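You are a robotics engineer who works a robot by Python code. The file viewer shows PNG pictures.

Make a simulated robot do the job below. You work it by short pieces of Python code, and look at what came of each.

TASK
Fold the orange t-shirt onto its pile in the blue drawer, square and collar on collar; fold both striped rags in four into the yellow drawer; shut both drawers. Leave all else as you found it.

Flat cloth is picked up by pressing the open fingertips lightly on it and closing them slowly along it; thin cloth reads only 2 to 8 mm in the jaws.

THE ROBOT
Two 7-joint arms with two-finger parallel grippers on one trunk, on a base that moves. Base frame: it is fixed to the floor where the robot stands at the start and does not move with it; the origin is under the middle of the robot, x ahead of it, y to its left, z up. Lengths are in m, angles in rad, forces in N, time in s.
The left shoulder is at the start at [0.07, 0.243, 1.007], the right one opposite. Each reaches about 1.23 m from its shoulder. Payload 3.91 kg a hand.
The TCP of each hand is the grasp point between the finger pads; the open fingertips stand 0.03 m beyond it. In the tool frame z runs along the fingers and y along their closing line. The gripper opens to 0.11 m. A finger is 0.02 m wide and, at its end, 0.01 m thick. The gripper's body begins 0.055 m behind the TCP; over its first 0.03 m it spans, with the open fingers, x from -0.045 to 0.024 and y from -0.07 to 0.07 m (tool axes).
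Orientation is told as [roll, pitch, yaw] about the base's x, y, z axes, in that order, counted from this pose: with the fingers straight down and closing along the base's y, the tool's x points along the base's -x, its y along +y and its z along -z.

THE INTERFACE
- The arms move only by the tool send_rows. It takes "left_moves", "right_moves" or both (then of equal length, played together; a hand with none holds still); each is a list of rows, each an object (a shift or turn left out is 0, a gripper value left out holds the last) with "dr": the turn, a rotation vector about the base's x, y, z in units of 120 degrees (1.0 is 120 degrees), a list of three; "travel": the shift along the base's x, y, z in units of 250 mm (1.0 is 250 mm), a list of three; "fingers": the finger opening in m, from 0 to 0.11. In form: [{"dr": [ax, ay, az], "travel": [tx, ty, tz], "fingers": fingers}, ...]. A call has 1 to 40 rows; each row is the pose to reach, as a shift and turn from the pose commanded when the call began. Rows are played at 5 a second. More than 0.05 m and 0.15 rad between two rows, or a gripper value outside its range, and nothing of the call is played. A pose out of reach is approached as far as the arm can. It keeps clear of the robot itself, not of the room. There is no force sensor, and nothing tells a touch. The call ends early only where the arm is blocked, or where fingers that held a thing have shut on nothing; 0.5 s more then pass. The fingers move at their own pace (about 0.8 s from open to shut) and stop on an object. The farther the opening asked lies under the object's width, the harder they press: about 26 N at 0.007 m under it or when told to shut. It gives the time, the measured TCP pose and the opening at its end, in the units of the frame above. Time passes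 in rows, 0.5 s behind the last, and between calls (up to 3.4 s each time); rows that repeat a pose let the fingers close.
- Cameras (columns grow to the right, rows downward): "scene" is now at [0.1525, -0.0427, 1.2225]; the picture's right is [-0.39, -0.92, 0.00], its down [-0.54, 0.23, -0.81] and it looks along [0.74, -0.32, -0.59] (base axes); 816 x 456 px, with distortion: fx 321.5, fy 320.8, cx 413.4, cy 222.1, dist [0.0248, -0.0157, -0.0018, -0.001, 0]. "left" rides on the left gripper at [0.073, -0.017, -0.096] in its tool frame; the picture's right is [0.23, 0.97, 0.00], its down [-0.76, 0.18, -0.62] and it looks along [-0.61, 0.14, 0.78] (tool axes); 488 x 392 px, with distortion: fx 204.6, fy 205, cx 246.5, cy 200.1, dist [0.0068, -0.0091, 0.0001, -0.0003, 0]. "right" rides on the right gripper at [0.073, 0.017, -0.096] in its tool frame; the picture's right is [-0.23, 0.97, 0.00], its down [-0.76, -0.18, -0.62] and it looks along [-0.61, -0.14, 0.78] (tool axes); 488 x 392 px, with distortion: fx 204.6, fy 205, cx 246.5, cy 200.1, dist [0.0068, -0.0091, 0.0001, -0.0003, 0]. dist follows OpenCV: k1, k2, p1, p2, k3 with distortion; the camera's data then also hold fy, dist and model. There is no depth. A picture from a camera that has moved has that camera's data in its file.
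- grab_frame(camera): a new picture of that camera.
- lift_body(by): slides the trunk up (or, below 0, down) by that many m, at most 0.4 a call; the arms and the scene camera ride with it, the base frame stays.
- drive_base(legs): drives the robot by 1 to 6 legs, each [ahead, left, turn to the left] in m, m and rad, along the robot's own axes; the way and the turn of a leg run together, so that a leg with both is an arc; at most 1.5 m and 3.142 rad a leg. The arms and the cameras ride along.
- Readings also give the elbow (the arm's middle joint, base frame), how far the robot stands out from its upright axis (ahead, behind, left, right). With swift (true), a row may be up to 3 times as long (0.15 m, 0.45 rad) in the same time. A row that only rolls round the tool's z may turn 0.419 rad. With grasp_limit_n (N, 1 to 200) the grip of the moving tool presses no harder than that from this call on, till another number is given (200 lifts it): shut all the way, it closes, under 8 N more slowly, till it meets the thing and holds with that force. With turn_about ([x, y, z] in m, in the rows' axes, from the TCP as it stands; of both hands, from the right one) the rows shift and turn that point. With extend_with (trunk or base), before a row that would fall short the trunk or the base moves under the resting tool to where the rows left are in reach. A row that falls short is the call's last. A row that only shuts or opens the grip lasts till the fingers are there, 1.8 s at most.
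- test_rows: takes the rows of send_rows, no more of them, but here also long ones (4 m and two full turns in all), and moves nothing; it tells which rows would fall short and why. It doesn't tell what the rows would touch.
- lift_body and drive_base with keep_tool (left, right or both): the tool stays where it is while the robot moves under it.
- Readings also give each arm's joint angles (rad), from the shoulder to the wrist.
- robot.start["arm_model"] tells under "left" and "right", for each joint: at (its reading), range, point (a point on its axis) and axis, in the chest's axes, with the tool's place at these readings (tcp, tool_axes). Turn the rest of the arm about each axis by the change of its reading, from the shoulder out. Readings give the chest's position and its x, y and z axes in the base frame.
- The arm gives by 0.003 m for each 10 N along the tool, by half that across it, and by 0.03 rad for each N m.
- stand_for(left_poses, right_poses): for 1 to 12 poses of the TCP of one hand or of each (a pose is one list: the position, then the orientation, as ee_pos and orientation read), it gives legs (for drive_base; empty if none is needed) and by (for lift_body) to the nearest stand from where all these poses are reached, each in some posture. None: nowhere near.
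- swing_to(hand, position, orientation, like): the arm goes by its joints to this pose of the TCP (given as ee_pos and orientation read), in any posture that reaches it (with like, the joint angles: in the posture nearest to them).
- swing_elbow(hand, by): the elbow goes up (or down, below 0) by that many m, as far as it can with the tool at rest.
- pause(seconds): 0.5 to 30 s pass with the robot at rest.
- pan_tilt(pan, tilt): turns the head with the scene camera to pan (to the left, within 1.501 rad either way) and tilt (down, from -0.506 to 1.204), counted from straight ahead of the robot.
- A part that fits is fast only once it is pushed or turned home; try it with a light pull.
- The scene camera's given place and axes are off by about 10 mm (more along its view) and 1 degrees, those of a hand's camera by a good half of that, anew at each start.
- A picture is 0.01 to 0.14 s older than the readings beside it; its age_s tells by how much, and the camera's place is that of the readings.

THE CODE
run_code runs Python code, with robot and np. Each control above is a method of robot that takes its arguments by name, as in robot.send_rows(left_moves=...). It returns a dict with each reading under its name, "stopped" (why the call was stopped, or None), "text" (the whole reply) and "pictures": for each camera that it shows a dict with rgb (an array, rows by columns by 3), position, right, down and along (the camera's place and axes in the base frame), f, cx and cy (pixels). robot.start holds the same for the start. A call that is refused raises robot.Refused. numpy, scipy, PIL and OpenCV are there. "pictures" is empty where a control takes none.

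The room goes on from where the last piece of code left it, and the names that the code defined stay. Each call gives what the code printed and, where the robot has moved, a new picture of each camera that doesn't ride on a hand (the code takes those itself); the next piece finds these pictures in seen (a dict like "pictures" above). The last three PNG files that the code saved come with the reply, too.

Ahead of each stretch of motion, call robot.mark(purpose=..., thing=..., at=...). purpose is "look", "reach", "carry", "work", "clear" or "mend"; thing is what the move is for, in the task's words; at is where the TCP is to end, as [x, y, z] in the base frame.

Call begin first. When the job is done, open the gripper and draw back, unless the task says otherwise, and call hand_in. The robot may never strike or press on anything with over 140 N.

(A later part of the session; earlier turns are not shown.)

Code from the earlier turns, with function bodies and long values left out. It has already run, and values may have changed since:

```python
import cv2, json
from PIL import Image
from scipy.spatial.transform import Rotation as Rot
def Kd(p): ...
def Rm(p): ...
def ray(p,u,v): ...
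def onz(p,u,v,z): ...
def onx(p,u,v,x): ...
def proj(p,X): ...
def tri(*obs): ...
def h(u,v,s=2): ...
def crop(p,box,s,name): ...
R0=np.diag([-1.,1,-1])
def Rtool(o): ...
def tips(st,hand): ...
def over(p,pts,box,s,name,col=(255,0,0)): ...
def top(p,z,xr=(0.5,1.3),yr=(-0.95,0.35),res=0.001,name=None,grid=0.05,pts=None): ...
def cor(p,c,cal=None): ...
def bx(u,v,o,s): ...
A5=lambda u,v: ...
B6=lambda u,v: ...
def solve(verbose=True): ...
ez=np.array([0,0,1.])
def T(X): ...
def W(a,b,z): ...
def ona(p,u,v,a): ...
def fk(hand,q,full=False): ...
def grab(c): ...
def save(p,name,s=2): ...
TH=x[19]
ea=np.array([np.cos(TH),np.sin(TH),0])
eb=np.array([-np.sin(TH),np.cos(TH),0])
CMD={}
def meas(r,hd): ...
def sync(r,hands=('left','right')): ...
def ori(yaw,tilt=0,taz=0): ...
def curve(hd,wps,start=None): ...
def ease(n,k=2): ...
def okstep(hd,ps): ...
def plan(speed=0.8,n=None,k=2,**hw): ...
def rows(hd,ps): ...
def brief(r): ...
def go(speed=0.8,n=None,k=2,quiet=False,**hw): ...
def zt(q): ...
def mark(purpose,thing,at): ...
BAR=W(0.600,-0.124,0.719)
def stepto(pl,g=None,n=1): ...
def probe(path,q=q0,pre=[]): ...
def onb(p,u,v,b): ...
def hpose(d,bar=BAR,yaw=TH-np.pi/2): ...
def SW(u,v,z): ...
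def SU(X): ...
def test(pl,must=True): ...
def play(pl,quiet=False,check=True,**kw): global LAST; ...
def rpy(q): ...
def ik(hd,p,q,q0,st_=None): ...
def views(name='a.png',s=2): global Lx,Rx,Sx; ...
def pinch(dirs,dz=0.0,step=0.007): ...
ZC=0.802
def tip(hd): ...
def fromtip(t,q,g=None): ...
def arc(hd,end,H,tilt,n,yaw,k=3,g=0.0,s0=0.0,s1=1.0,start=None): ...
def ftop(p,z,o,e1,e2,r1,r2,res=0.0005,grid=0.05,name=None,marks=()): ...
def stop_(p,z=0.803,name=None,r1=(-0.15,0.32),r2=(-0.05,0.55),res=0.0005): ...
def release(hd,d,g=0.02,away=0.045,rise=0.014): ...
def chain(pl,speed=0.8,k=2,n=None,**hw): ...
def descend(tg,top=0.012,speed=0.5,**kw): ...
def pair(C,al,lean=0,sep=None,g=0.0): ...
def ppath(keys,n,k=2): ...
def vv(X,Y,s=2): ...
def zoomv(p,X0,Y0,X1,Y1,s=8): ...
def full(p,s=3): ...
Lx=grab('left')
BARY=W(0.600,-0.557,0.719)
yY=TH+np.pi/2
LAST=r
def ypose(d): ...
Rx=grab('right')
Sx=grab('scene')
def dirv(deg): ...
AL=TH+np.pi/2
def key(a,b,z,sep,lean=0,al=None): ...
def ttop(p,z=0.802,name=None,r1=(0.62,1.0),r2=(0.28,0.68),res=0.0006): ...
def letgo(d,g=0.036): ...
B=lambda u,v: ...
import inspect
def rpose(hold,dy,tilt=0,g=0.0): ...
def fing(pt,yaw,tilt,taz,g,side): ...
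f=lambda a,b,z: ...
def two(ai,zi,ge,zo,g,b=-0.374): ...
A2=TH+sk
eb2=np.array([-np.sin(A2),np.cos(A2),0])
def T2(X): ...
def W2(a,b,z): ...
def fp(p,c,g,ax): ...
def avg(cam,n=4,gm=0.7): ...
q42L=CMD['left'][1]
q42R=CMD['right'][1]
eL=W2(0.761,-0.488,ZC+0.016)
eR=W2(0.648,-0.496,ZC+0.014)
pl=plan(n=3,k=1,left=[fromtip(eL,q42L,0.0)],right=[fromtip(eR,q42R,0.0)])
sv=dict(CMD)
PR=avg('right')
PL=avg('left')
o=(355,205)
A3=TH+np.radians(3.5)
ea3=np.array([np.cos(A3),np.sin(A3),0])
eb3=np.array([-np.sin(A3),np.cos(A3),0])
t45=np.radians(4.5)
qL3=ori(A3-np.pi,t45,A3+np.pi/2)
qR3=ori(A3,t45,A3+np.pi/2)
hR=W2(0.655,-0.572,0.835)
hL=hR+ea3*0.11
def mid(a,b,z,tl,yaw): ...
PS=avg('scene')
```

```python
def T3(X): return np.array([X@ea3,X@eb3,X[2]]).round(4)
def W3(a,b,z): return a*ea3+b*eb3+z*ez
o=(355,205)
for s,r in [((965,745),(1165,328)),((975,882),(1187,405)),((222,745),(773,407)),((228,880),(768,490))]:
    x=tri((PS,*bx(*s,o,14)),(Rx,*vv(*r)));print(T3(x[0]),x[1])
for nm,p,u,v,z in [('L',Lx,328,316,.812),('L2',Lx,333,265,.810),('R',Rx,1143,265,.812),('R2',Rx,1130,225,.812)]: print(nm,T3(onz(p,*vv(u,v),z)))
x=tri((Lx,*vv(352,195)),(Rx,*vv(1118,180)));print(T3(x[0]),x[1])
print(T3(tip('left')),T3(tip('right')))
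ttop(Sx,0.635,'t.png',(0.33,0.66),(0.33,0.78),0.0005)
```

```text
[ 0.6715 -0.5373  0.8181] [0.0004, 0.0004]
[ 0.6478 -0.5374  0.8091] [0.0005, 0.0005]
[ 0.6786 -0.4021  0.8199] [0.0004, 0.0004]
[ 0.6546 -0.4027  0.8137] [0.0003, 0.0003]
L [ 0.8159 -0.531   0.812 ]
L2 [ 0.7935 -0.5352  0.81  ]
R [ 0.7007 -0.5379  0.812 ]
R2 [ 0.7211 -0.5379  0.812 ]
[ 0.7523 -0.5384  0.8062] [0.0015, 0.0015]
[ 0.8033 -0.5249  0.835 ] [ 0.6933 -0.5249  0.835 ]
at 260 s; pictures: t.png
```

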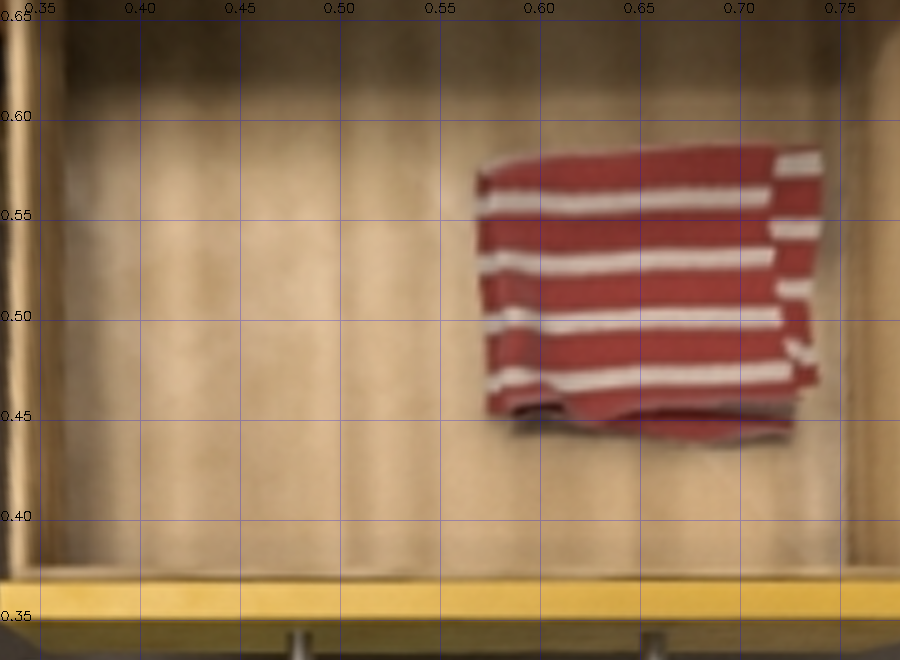

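```python
tL=fromtip(W3(0.800,-0.5255,0.8),qL3,0.036);tR=fromtip(W3(0.690,-0.5275,0.7997),qR3,0.036)
# test the whole way first (no motion)
C0=W3(0.745,-0.511,0.80);SEP=0.11
def kk(C,al,lean): return [*C,al,lean,SEP]
B=-0.459
ksd=[kk(C0,A3,t45),kk(C0+eb3*0.018+ez*0.06,A3,0.05),kk(C0+eb3*0.04+ez*0.135,A3+0.1,0),kk(W(0.66,-0.44,0.96),A3+0.65,0),kk(W(0.53,-0.452,0.935),AL-0.3,0),kk(W(0.44,B,0.86),AL,0),kk(W(0.425,B,0.775),AL,0)]
ksl=[key(0.425,B,0.775,SEP),key(0.428,B,0.742,SEP),key(0.462,B,0.726,SEP,-0.03),key(0.51,B,0.697,SEP,-0.10),key(0.552,B,0.664,SEP,-0.17)]
p1=ppath(ksd,22);p2=ppath(ksl,10)
test({hd:p1[hd]+p2[hd] for hd in p1})
mark('reach','folded teal rag, its fold',tR[0])
descend({'left':tL,'right':tR},top=0.02)
pinch({'left':eb3,'right':eb3})
views('v.png')
```

```text
32 rows: right hand would fall short: row 18 (row 18: joint 4 at its end (1 is at the shoulder); short by 0.012 m and 0.035 rad; another posture of the arm reaches the last pose; with extend_with the robot looks for a place from which the rows are in reach)
Traceback (most recent call last):
  File "code107", line 9, in <module>
    test({hd:p1[hd]+p2[hd] for hd in p1})
    ~~~~^^^^^^^^^^^^^^^^^^^^^^^^^^^^^^^^^
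  File "code17", line 9, in test
    if must and not ok: raise RuntimeError('test failed')
                        ^^^^^^^^^^^^^^^^^^^^^^^^^^^^^^^^^
RuntimeError: test failed
at 260 s; pictures: scene
```

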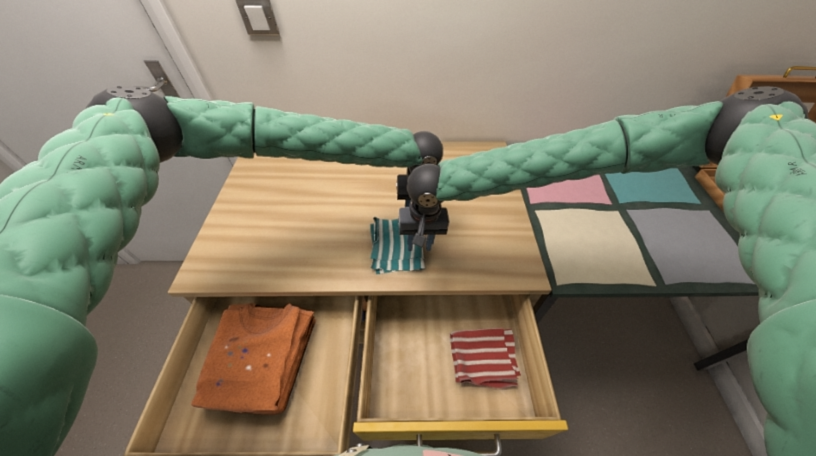

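```python
ksd=[kk(C0,A3,t45),kk(C0+eb3*0.018+ez*0.06,A3,0.05),kk(C0+eb3*0.04+ez*0.135,A3+0.1,0),kk(W(0.67,-0.44,0.955),A3+0.65,0),kk(W(0.555,-0.452,0.925),AL-0.3,0.03),kk(W(0.48,B,0.845),AL,0.06),kk(W(0.43,B,0.775),AL,0.06)]
ksl=[key(0.43,B,0.775,SEP,0.06),key(0.43,B,0.742,SEP,0.03),key(0.462,B,0.726,SEP,-0.03),key(0.51,B,0.697,SEP,-0.10),key(0.552,B,0.664,SEP,-0.17)]
p1=ppath(ksd,22);p2=ppath(ksl,10)
test({hd:p1[hd]+p2[hd] for hd in p1})
mark('reach','folded teal rag, its fold',tR[0])
descend({'left':tL,'right':tR},top=0.02)
pinch({'left':eb3,'right':eb3})
views('v.png')
```

```text
32 rows: every row is in reach
5 rows: every row is in reach
t 261.4 stopped: None
left [ 0.8621 -0.4185  0.8322] T [ 0.8303 -0.4785  0.8322] err mm [-0.4 -0.5  2.3] rot 0.003 gap 0.0354 q [1.388, 0.384, -1.859, 1.656, 1.337, -1.311, -1.74] elb [0.678, 0.002, 1.201]
right [ 0.7534 -0.436   0.8321] T [ 0.7207 -0.4882  0.8321] err mm [-0.3 -1.5  2.5] rot 0.004 gap 0.036 q [1.414, 0.562, -1.95, 1.967, 1.257, -1.126, 1.424] elb [0.705, -0.912, 1.218]
6 rows: every row is in reach
t 263.3 stopped: None
left [ 0.8593 -0.404   0.8331] T [ 0.8286 -0.4638  0.8331] err mm [-1.1 -1.3  3.2] rot 0.002 gap 0.0088 q [1.388, 0.41, -1.861, 1.676, 1.33, -1.309, -1.744] elb [0.673, 0.015, 1.203]
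right [ 0.7534 -0.4205  0.8332] T [ 0.7218 -0.4728  0.8332] err mm [ 1.7 -1.4  3.6] rot 0.004 gap 0.0044 q [1.417, 0.532, -1.951, 1.955, 1.253, -1.127, 1.445] elb [0.712, -0.897, 1.219]
at 263 s; pictures: scene, v.png
```

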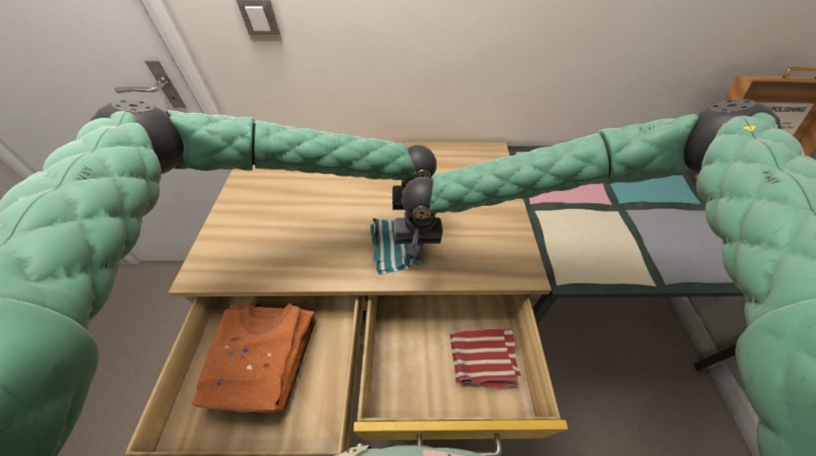

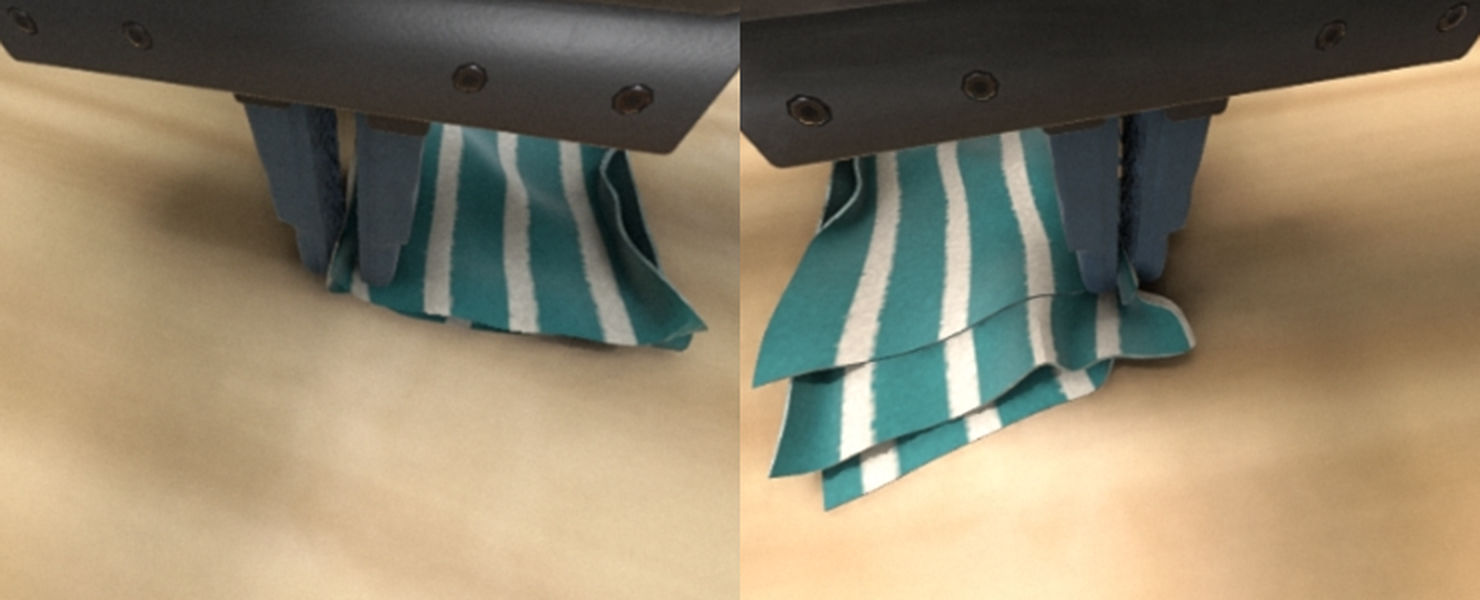

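```python
mark('carry','folded teal rag into the yellow drawer',W(0.43,B,0.805))
play(p1)
views('v.png');PS=avg('scene');crop(PS,(340,280,540,440),6,'s.png')
```

```text
22 rows: every row is in reach
t 268.1 stopped: None
left [ 0.4589 -0.3723  0.8059] T [ 0.4314 -0.4038  0.8059] err mm [-0.4  0.1  1. ] rot 0.008 gap 0.0034 q [1.117, 0.609, -1.981, 2.403, 0.871, -1.419, 0.344] elb [0.576, 0.107, 1.089]
right [ 0.4667 -0.4826  0.8056] T [ 0.4314 -0.5144  0.8056] err mm [-0.4 -0.4  0.7] rot 0.001 gap 0.0041 q [1.351, 0.499, -2.222, 2.407, 0.895, -1.23, 0.506] elb [0.708, -0.886, 1.177]
at 269 s; pictures: scene, v.png, s.png
```

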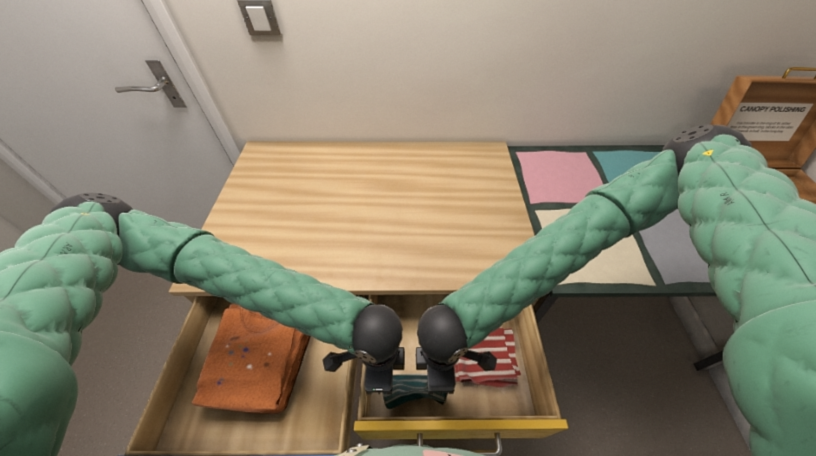

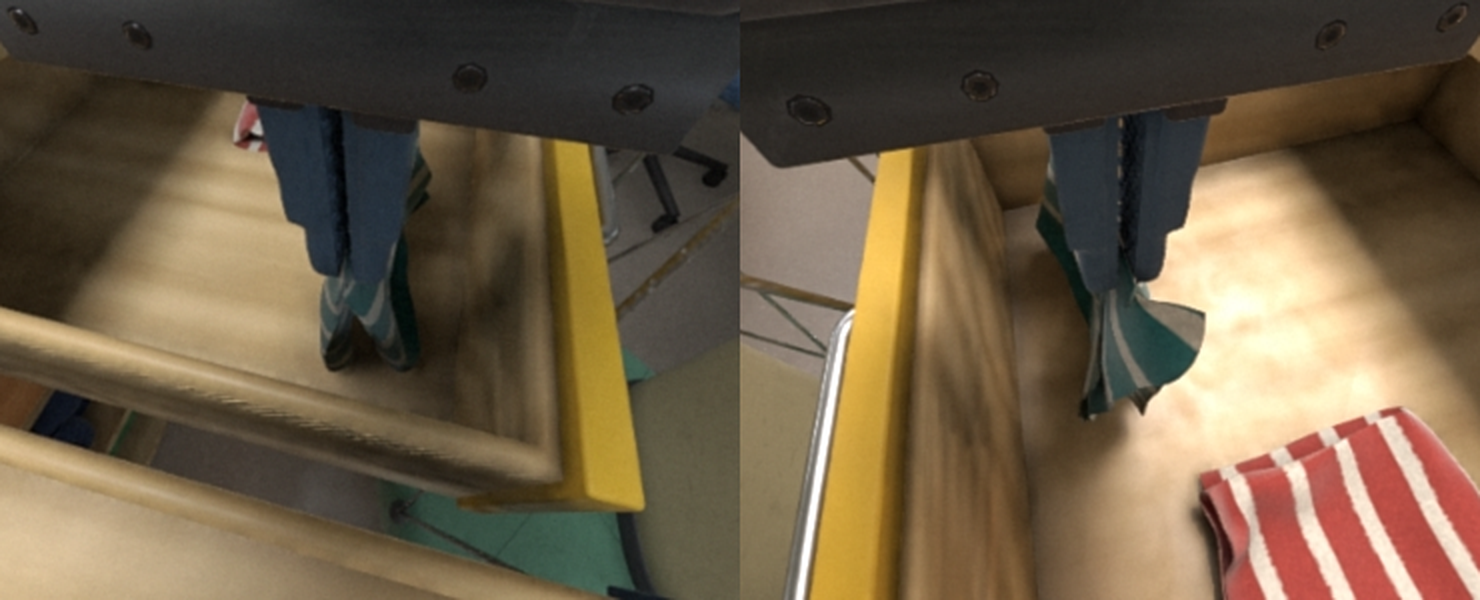

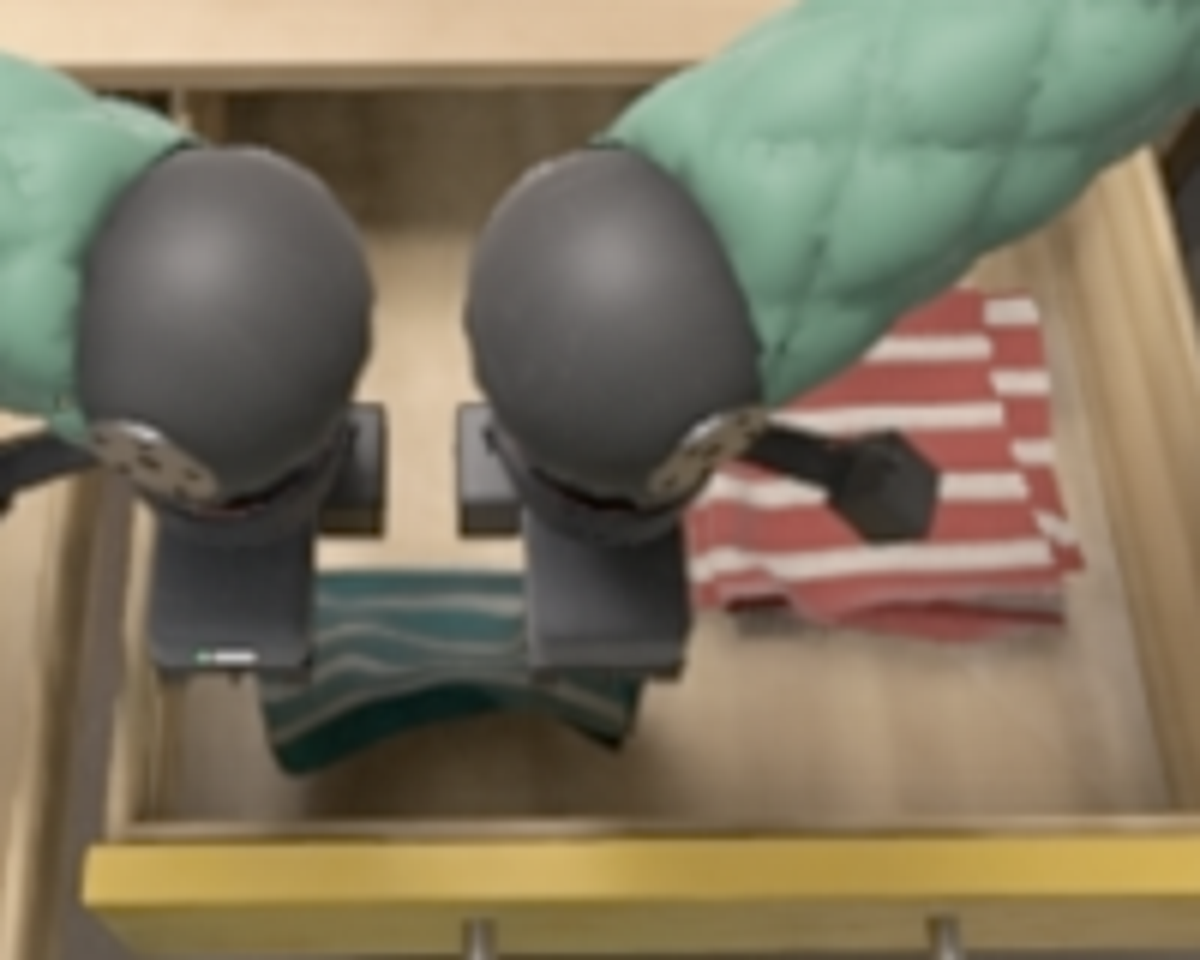

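```python
o=(340,280)
for nm,s,p,r in [('nearL',(290,772),Lx,(410,370)),('nearR',(618,748),Rx,(1085,419))]:
    x=tri((PS,*bx(*s,o,6)),(p,*vv(*r)));print(nm,T(x[0]),x[1])
for z in (0.65,0.66,0.67): print(z,T(onz(Lx,*vv(330,370),z)),T(onz(Rx,*vv(1143,415),z)))
PR=avg('right',gm=.55);PL=avg('left',gm=.55)
Image.fromarray(np.hstack([zoomv(PL,270,140,480,400,6),zoomv(PR,1010,180,1220,440,6)])).save('z.png')
```

```text
nearL [ 0.3908 -0.407   0.654 ] [0.0008, 0.0008]
nearR [ 0.3994 -0.5355  0.6516] [0.0004, 0.0004]
0.65 [ 0.4358 -0.3967  0.65  ] [ 0.4311 -0.5406  0.65  ]
0.66 [ 0.435  -0.3942  0.66  ] [ 0.4306 -0.5423  0.66  ]
0.67 [ 0.4342 -0.3917  0.67  ] [ 0.4301 -0.5441  0.67  ]
at 269 s; pictures: z.png
```

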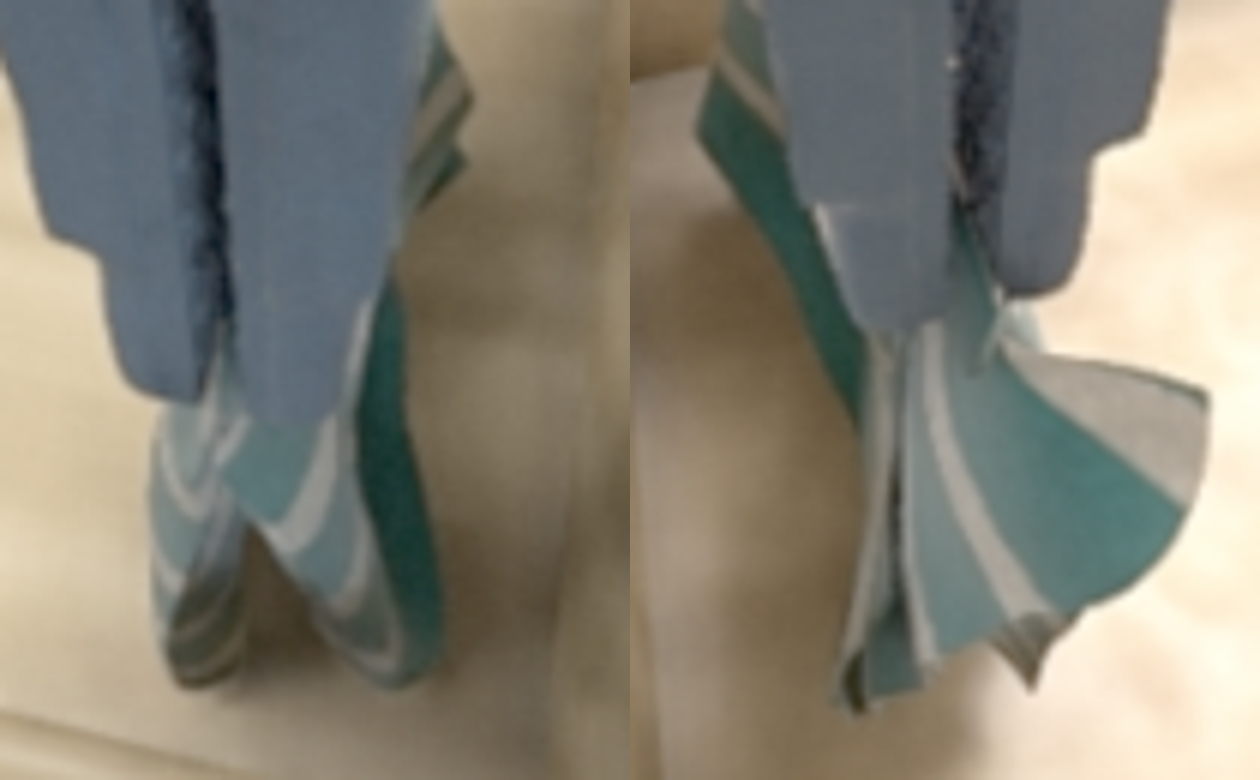

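```python
ksl=[key(0.43,B,0.775,SEP,0.06),key(0.434,B,0.757,SEP,0.04),key(0.456,B,0.745,SEP,0.0),key(0.48,B,0.728,SEP,-0.04),key(0.517,B,0.698,SEP,-0.11),key(0.554,B,0.664,SEP,-0.17)]
p2=ppath(ksl,11)
mark('carry','folded teal rag into the yellow drawer',W(0.549,B,0.694))
play(p2)
views('v.png');PS=avg('scene');crop(PS,(340,280,540,440),6,'s.png')
```

```text
11 rows: every row is in reach
t 271.9 stopped: None
left [ 0.5754 -0.3636  0.6945] T [ 0.5482 -0.4034  0.6945] err mm [-0.7  0.5  0.9] rot 0.009 gap 0.0034 q [1.079, 0.59, -2.025, 2.129, 0.618, -1.281, 0.253] elb [0.572, 0.098, 1.07]
right [ 0.5834 -0.4743  0.694 ] T [ 0.5484 -0.5144  0.694 ] err mm [-0.5 -0.4  0.4] rot 0.005 gap 0.0041 q [1.239, 0.51, -2.211, 2.129, 0.649, -1.18, 0.4] elb [0.688, -0.892, 1.126]
at 272 s; pictures: scene, v.png, s.png
```

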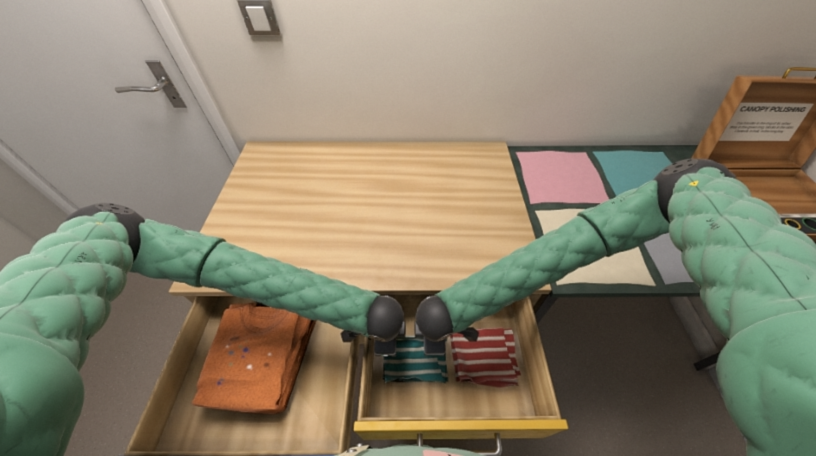

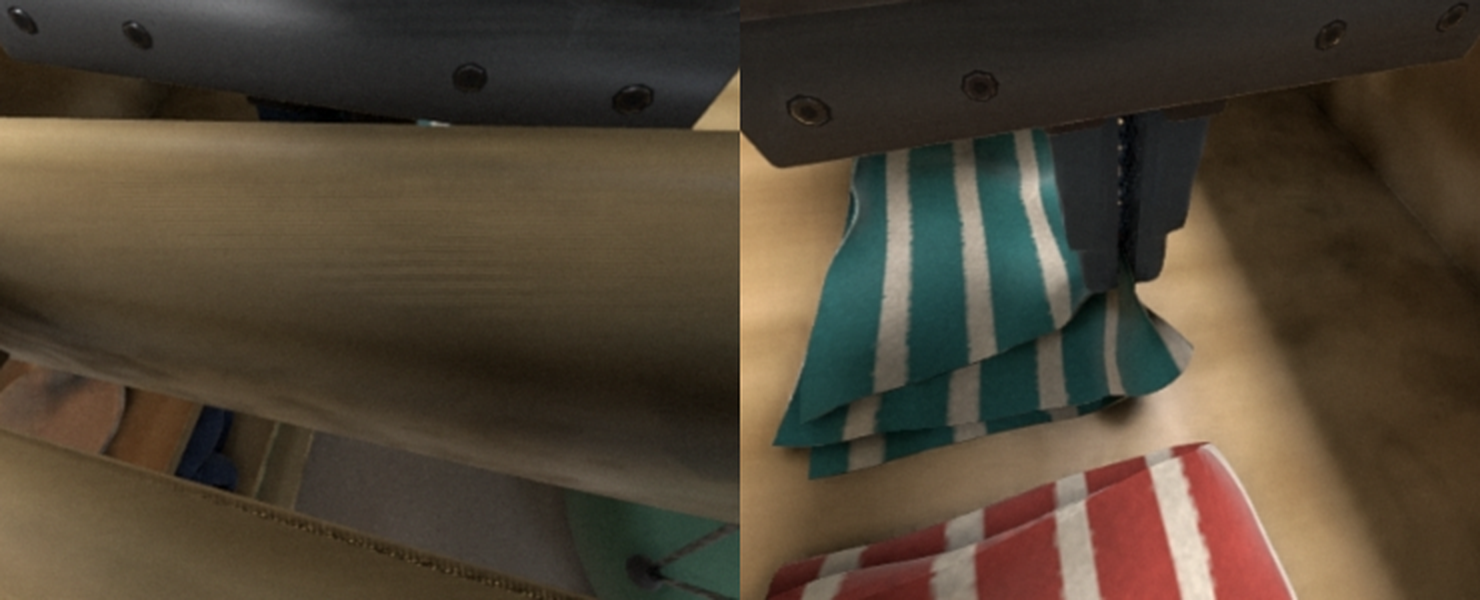

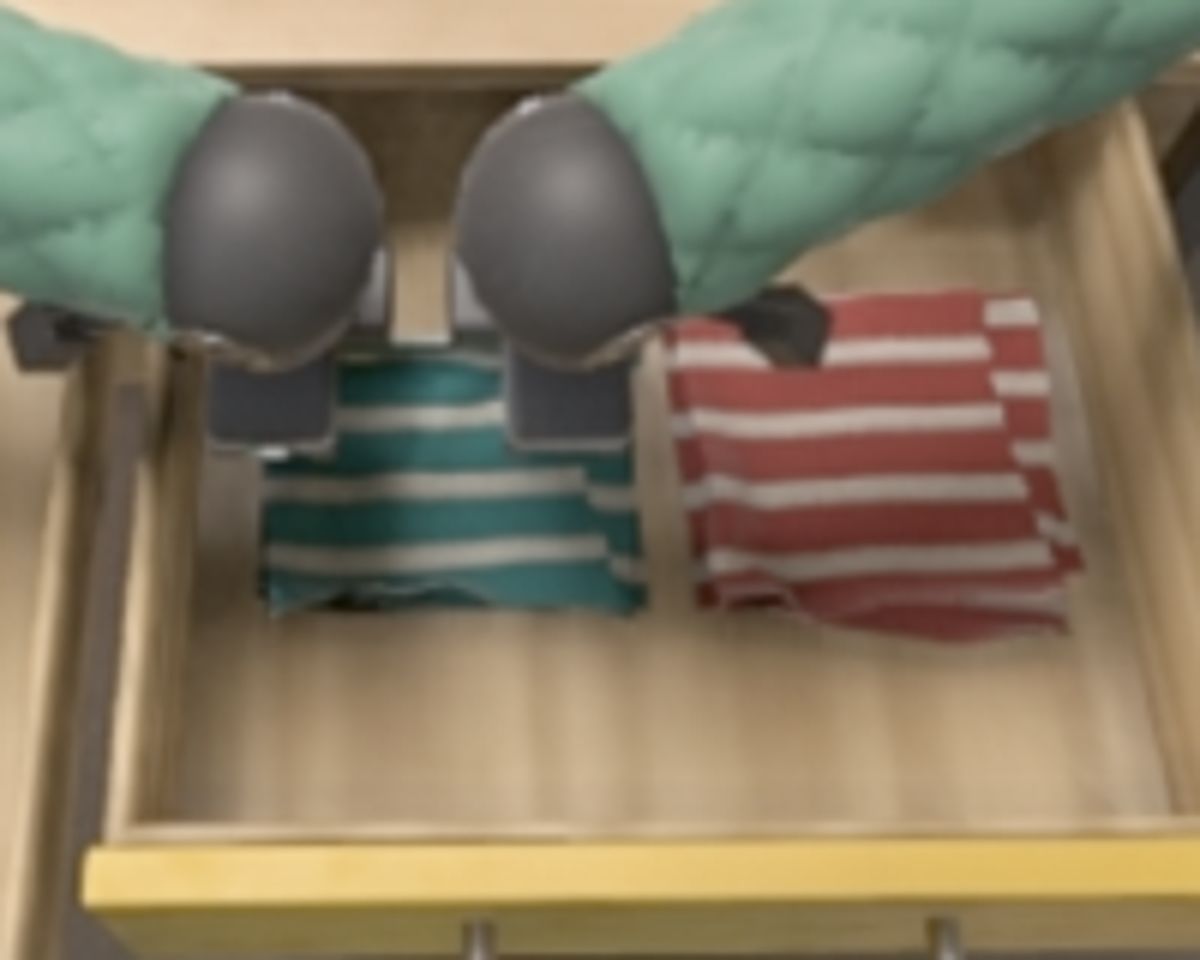

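```python
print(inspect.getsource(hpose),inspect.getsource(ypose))
pl={}
for hd in('left','right'):
    p,q=CMD[hd];p1_=p+ea*0.006
    pl[hd]=[(p+ea*0.002,q,0.03),(p1_,q,0.03),(p1_,q,0.03)]
sgn={'left':0.012,'right':-0.02}
pl=chain(pl,speed=0.7,**{hd:[(pl[hd][-1][0]-zt(CMD[hd][1])*0.05,CMD[hd][1],0.03),(pl[hd][-1][0]-zt(CMD[hd][1])*0.125+eb*sgn[hd],CMD[hd][1],0.034)] for hd in pl})
mark('clear','folded teal rag',pl['right'][-1][0])
play(pl)
views('v.png');PS=avg('scene');crop(PS,(340,280,540,440),6,'s.png')
```

```text
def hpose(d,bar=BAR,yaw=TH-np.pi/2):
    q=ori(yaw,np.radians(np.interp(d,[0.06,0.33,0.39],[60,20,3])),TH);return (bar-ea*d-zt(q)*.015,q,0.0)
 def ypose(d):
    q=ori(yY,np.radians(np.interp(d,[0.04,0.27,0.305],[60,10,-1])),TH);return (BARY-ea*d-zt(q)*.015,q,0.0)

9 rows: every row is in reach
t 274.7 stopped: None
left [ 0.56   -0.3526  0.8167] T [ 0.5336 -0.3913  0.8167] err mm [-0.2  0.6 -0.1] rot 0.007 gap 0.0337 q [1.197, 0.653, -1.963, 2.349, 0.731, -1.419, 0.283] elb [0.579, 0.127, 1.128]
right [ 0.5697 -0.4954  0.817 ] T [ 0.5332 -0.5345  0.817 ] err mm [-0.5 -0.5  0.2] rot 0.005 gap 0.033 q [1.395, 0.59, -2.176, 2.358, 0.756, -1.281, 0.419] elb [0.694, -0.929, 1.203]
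at 275 s; pictures: scene, v.png, s.png
```

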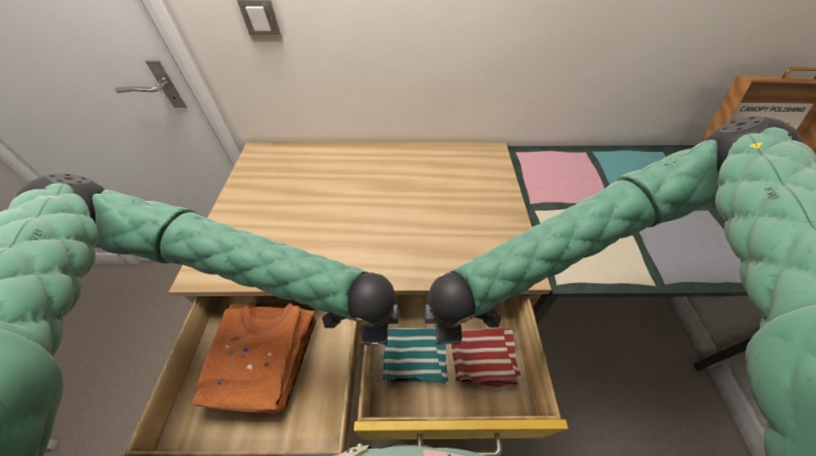

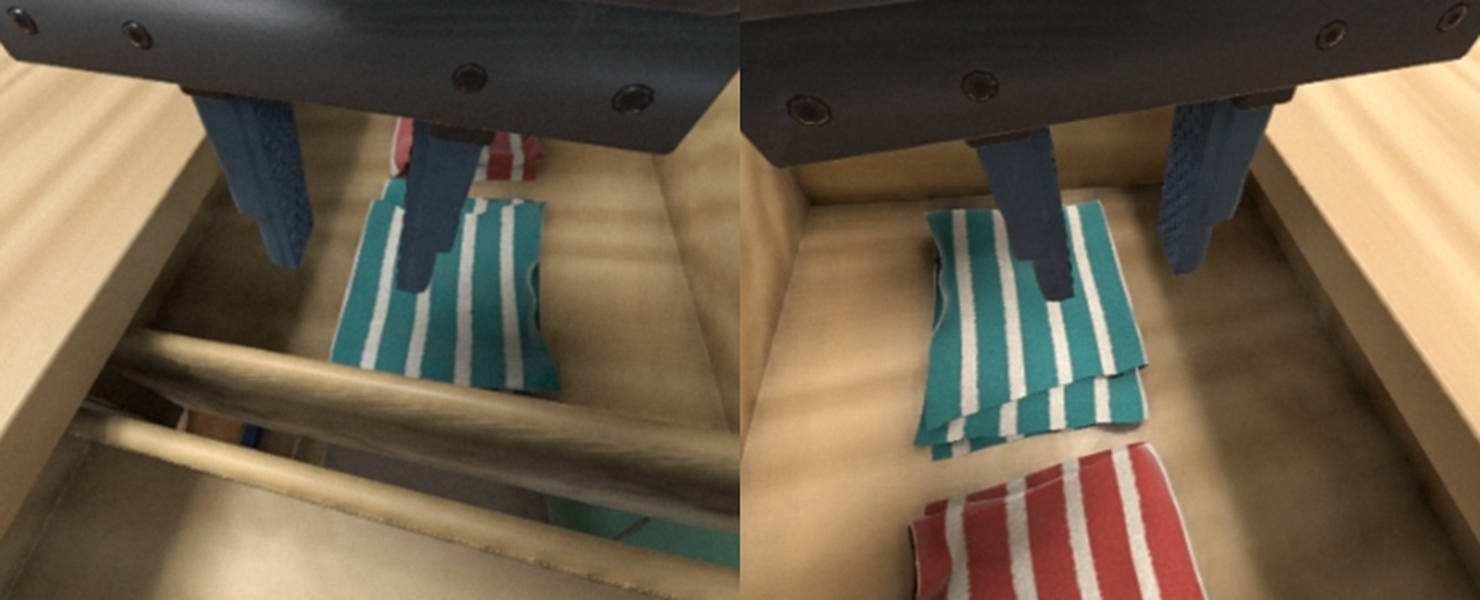

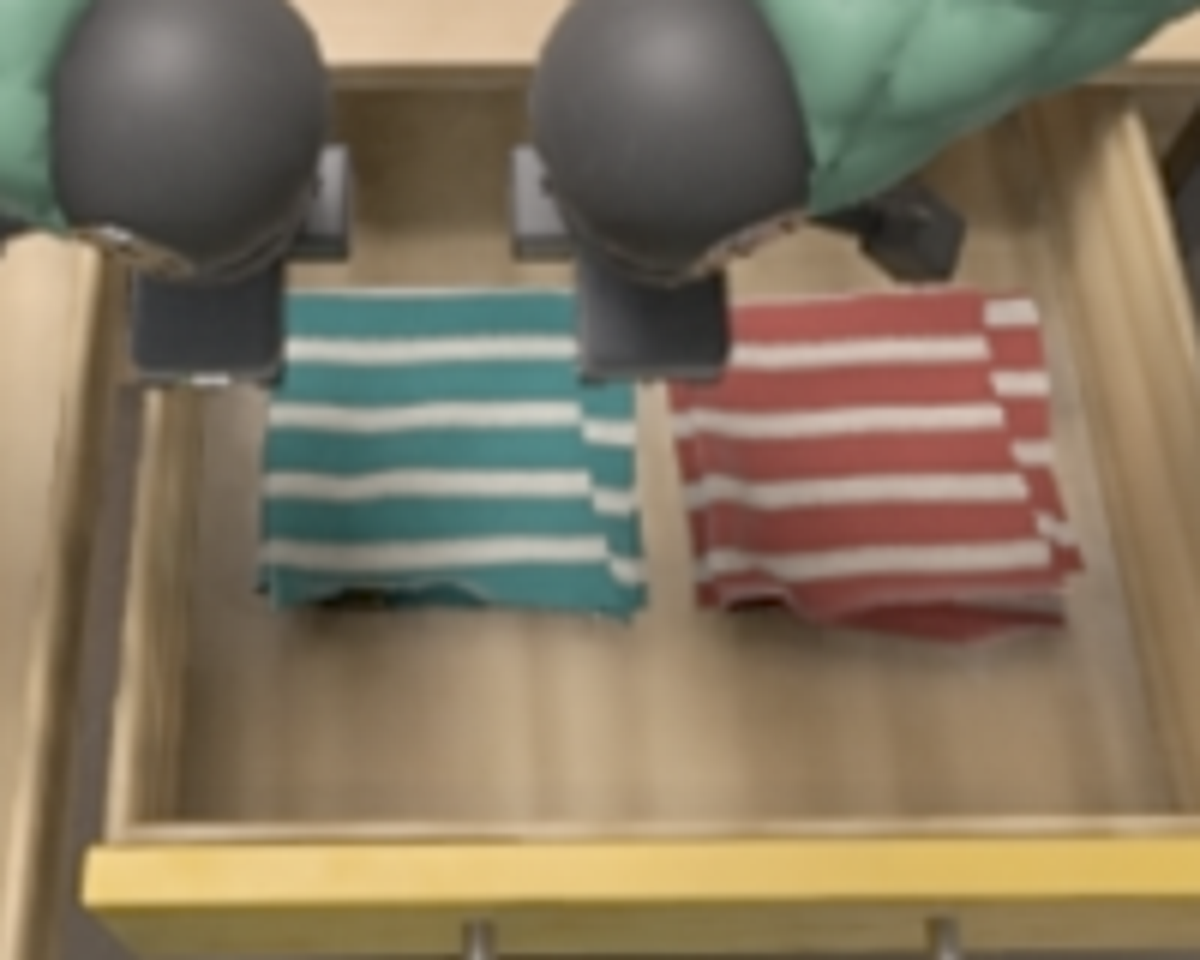

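```python
ttop(PS,0.755,'t.png',(0.28,0.66),(-0.10,0.36),0.0005)
print(yY-TH, T(BAR),T(BARY))
def grip(pose,g): return (pose[0],pose[1],g)
def hp(d,db=0.0):
    q=ori(TH-np.pi/2,np.radians(np.interp(d,[0.05,0.30,0.354],[60,12,0])),TH);return (BAR+eb*db-ea*d-zt(q)*.015,q,0.0)
qv=ori(TH-np.pi/2);qy=lambda dg:ori(yY,np.radians(dg),TH)
for db in (0,0.04):
    h0=hp(0.354,db)
    pl=plan(speed=0.9,left=[(W(0.47,-0.30,0.85),ori(TH-np.pi/2,0.08,TH),0.034),(W(0.30,-0.15+db,0.845),qv,0.034),(h0[0]+ez*0.085,qv,0.034),grip(h0,0.034)])
    pl=chain(pl,speed=0.6,left=[hp(d,db) for d in (0.33,0.3,0.25,0.2,0.15,0.1,0.05,0.0)])
    print(db);test(pl,False)
y0=ypose(0.305)
pl=plan(speed=0.9,right=[(W(0.44,-0.53,0.845),qy(-8),0.034),(W(0.33,-0.52,0.835),qy(-20),0.034),(y0[0]+ez*0.05+ea*0.004,qy(-9),0.034),grip(y0,0.034)])
pl=chain(pl,speed=0.6,right=[ypose(d) for d in (0.27,0.2,0.15,0.1,0.04,0.0)])
test(pl,False)
```

```text
1.5707963267948966 [ 0.6   -0.124  0.719] [ 0.6   -0.557  0.719]
0
29 rows: left hand would fall short: row 4, 5, 6, 7, 8, 9, 10, 11, 12, 13, 14, 15, 16, 17, 18, 19, 20 (row 4: joint 4 at its end (1 is at the shoulder); short by 0.014 m and 0.0 rad; another posture of the arm reaches the last pose; with extend_with the robot looks for a place from which the rows are in reach)
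0.04
30 rows: left hand would fall short: row 4, 5, 6, 7, 8, 9, 10, 11, 12, 13, 14, 15, 16, 17, 18, 19, 20, 21 (row 4: joint 4 at its end (1 is at the shoulder); short by 0.01 m and 0.0 rad; another posture of the arm reaches the last pose; with extend_with the robot looks for a place from which the rows are in reach)
26 rows: right hand would fall short: row 7 (row 7: joint 4 at its end (1 is at the shoulder); short by 0.008 m and 0.017 rad; another posture of the arm reaches the last pose; with extend_with the robot looks for a place from which the rows are in reach)
at 275 s; pictures: scene, t.png
```

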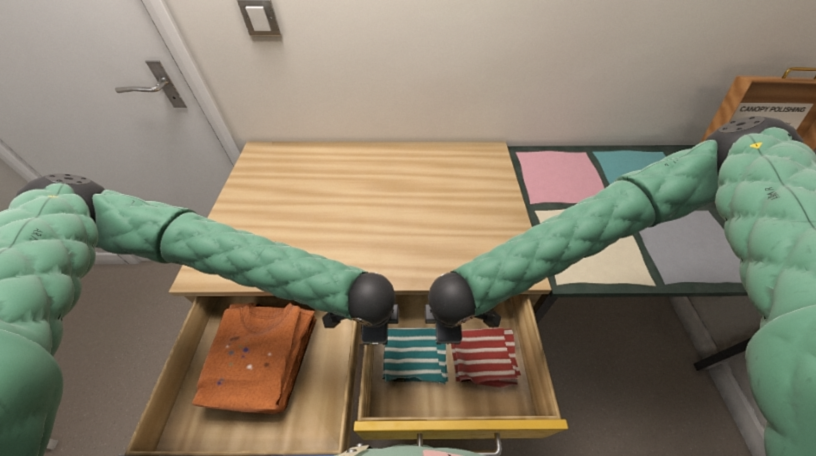

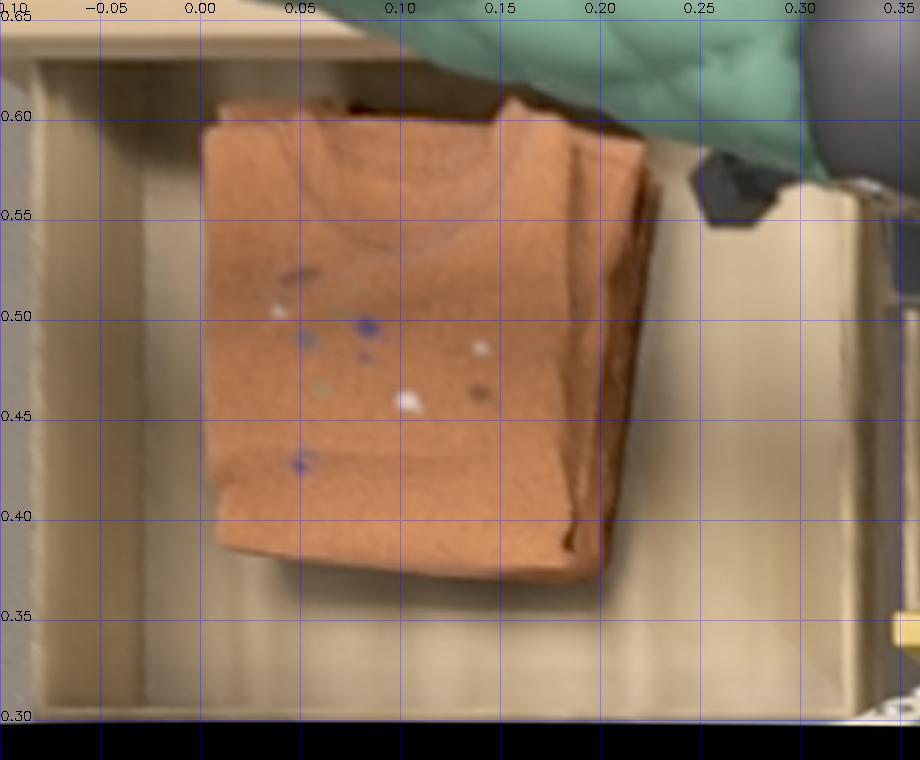

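```python
def rpy(q): return list((q*Rot.from_matrix(R0).inv()).as_euler('xyz'))
def P6(x): return [*map(float,x[0]),*map(float,rpy(x[1]))]
print(P6(CMD['left']));print({k:v for k,v in LAST.items() if k not in('pictures','text')})
h0=hp(0.354);y0=ypose(0.305)
Lp=[(h0[0]+ez*.09,h0[1]),h0,hp(0.3),hp(0.2),hp(0.1),hp(0)]
Rp=[(y0[0]+ez*.09,y0[1]),y0,ypose(0.27),ypose(0.2),ypose(0.1),ypose(0)]
r=robot.stand_for(left_poses=[P6(x) for x in Lp],right_poses=[P6(x) for x in Rp]);print(r['text'] if r else r)
am=robot.start['arm_model']['left'];print(am)
```

```text
[0.5601787715515183, -0.3532440341822382, 0.816765638870982, 0.16999999999999993, 0.0, -1.499971209011707]
{'stopped': None, 'time': 274.7, 'left_ee_pos': [0.56, -0.3526, 0.8167], 'left_orientation': [0.175, -0.002, -1.504], 'left_finger_gap': 0.0337, 'left_joint angles': [1.197, 0.653, -1.963, 2.349, 0.731, -1.419, 0.283], 'left_elbow': [0.579, 0.127, 1.128], 'right_ee_pos': [0.5697, -0.4954, 0.817], 'right_orientation': [-0.174, -0.002, 1.641], 'right_finger_gap': 0.033, 'right_joint angles': [1.395, 0.59, -2.176, 2.358, 0.756, -1.281, 0.419], 'right_elbow': [0.694, -0.929, 1.203], "left joints allow a turn about the tool's z of": [3.84, -4.189], "right joints allow a turn about the tool's z of": [4.189, -3.665], 'trunk travel left (down, up)': [-0.751, 0.189], 'robot x, y, heading': [0.1369, -0.4485, 0.067], 'stands out': [0.63, 0.27, 0.63, 0.61], 'chest position': [0.1447, -0.4478, 1.3055], 'chest axes': [[0.9976, 0.0689, -0.0083], [-0.0689, 0.9976, -0.0001], [0.0083, 0.0006, 1.0]], 'head pan, tilt': [-0.002, 0.86]}
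legs: []
by: 0.1
{'at': [1.59488, 0.50911, -1.45142, 1.57149, 1.58616, -1.69663, 1.0643], 'range': [[-1.15192, 2.96706], [-0.40143, 2.56563], [-2.56563, 2.56563], [0.03491, 2.51327], [-2.86234, 2.86234], [-2.00713, 2.00713], [-3.00197, 3.00197]], 'point': [[0.0612, 0.1588, 0.0008], [0.0612, 0.2454, 0.0006], [0.2028, 0.3245, 0.005], [0.551, 0.4768, 0.0204], [0.66, 0.3564, 0.0434], [0.8226, 0.0621, 0.09], [0.8235, 0.0619, 0.035]], 'axis': [[0.0, -1.0, 0.0029], [-0.0328, 0.0029, 0.9995], [-0.8727, -0.4874, -0.0272], [0.0906, -0.1068, -0.9901], [-0.4791, 0.8669, -0.1373], [-0.8743, -0.4851, -0.0122], [-0.0165, 0.0045, 0.9999]], 'slides': [False, False, False, False, False, False, False], 'tcp': [0.8257, 0.0613, -0.1], 'tool_axes': [[-0.9999, 0.0, -0.0165], [0.0001, 1.0, -0.0045], [0.0165, -0.0045, -0.9999]]}
at 275 s; pictures: scene
```

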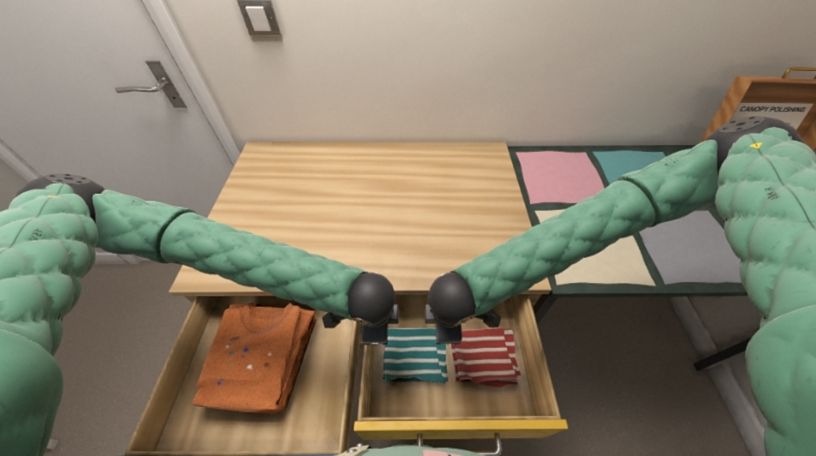

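```python
mark('reach','the drawers\' handles',CMD['right'][0]+ez*0.11)
r=robot.lift_body(by=0.11);sync(r);LAST=r;brief(r)
def bothplan(db=0.0):
    h0=hp(0.354,db);y0=ypose(0.305)
    pl=plan(speed=0.9,left=[(W(0.43,-0.29,0.875),ori(TH-np.pi/2,0.08,TH),0.034),(W(0.30,-0.165+db,0.842),qv,0.034),(h0[0]+ez*0.092,qv,0.034)],
        right=[(W(0.44,-0.545,0.875),qy(3),0.034),(W(0.34,-0.555,0.843),qy(-3),0.034),(y0[0]+ez*0.092,qy(-3),0.034)])
    return pl,h0,y0
pl,h0,y0=bothplan()
test(pl,False)
pl2=chain(pl,speed=0.6,left=[grip(h0,0.034)],right=[grip(y0,0.034)])
pl2=chain(pl2,speed=0.6,left=[hp(d) for d in (0.3,0.25,0.2,0.15,0.1,0.05,0.0)],right=[ypose(d) for d in (0.27,0.2,0.15,0.1,0.04,0.0)])
test(pl2,False)
```

```text
t 276.7 stopped: None
left [ 0.5603 -0.3528  0.9259] T [ 0.5339 -0.3916  0.9259] err mm [0. 0. 0.] rot 0.0 gap 0.0337 q [1.199, 0.649, -1.972, 2.346, 0.73, -1.415, 0.288] elb [0.581, 0.126, 1.24]
right [ 0.57   -0.4956  0.9261] T [ 0.5335 -0.5347  0.9261] err mm [0. 0. 0.] rot 0.0 gap 0.033 q [1.391, 0.59, -2.178, 2.356, 0.752, -1.281, 0.419] elb [0.693, -0.929, 1.313]
12 rows: every row is in reach
34 rows: every row is in reach
at 277 s; pictures: scene
```

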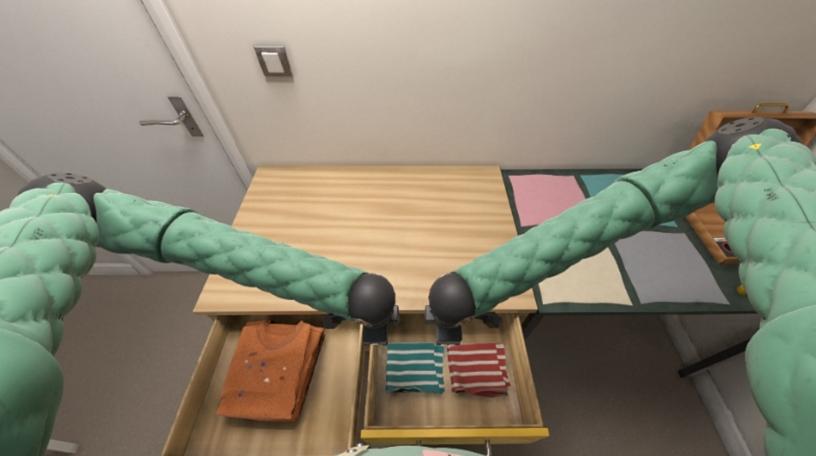

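```python
mark('reach','handles of the blue and yellow drawers',y0[0])
play(pl)
views('v.png')
def drawbar(p,c,name=None):
    K,d=Kd(p);im=p['rgb'].copy()
    for t in np.linspace(-0.08,0.08,9):
        X=(c+eb*t-p['position'])@Rm(p);u=K[0,0]*X[0]/X[2]+K[0,2];v=K[1,1]*X[1]/X[2]+K[1,2]
        cv2.circle(im,(int(round(u)),int(round(v))),1,(255,0,0),-1)
    return im[::-1,::-1]
Image.fromarray(np.hstack([drawbar(Lx,BAR-ea*0.354),drawbar(Rx,BARY-ea*0.305)])).resize((1952,784),Image.LANCZOS).save('z.png')
```

```text
12 rows: every row is in reach
t 279.5 stopped: None
left [ 0.2537 -0.1063  0.8274] T [ 0.2455 -0.124   0.8274] err mm [-0.5 -0.   1.4] rot 0.004 gap 0.0337 q [0.731, 1.318, -2.175, 2.475, 0.155, -1.1, 0.077] elb [0.246, 0.319, 1.279]
right [ 0.3339 -0.5347  0.8272] T [ 0.2952 -0.557   0.8272] err mm [-0.   0.   1.2] rot 0.007 gap 0.033 q [0.949, 0.614, -2.244, 2.412, 0.49, -1.393, 0.517] elb [0.599, -0.948, 1.13]
at 279 s; pictures: scene, v.png, z.png
```

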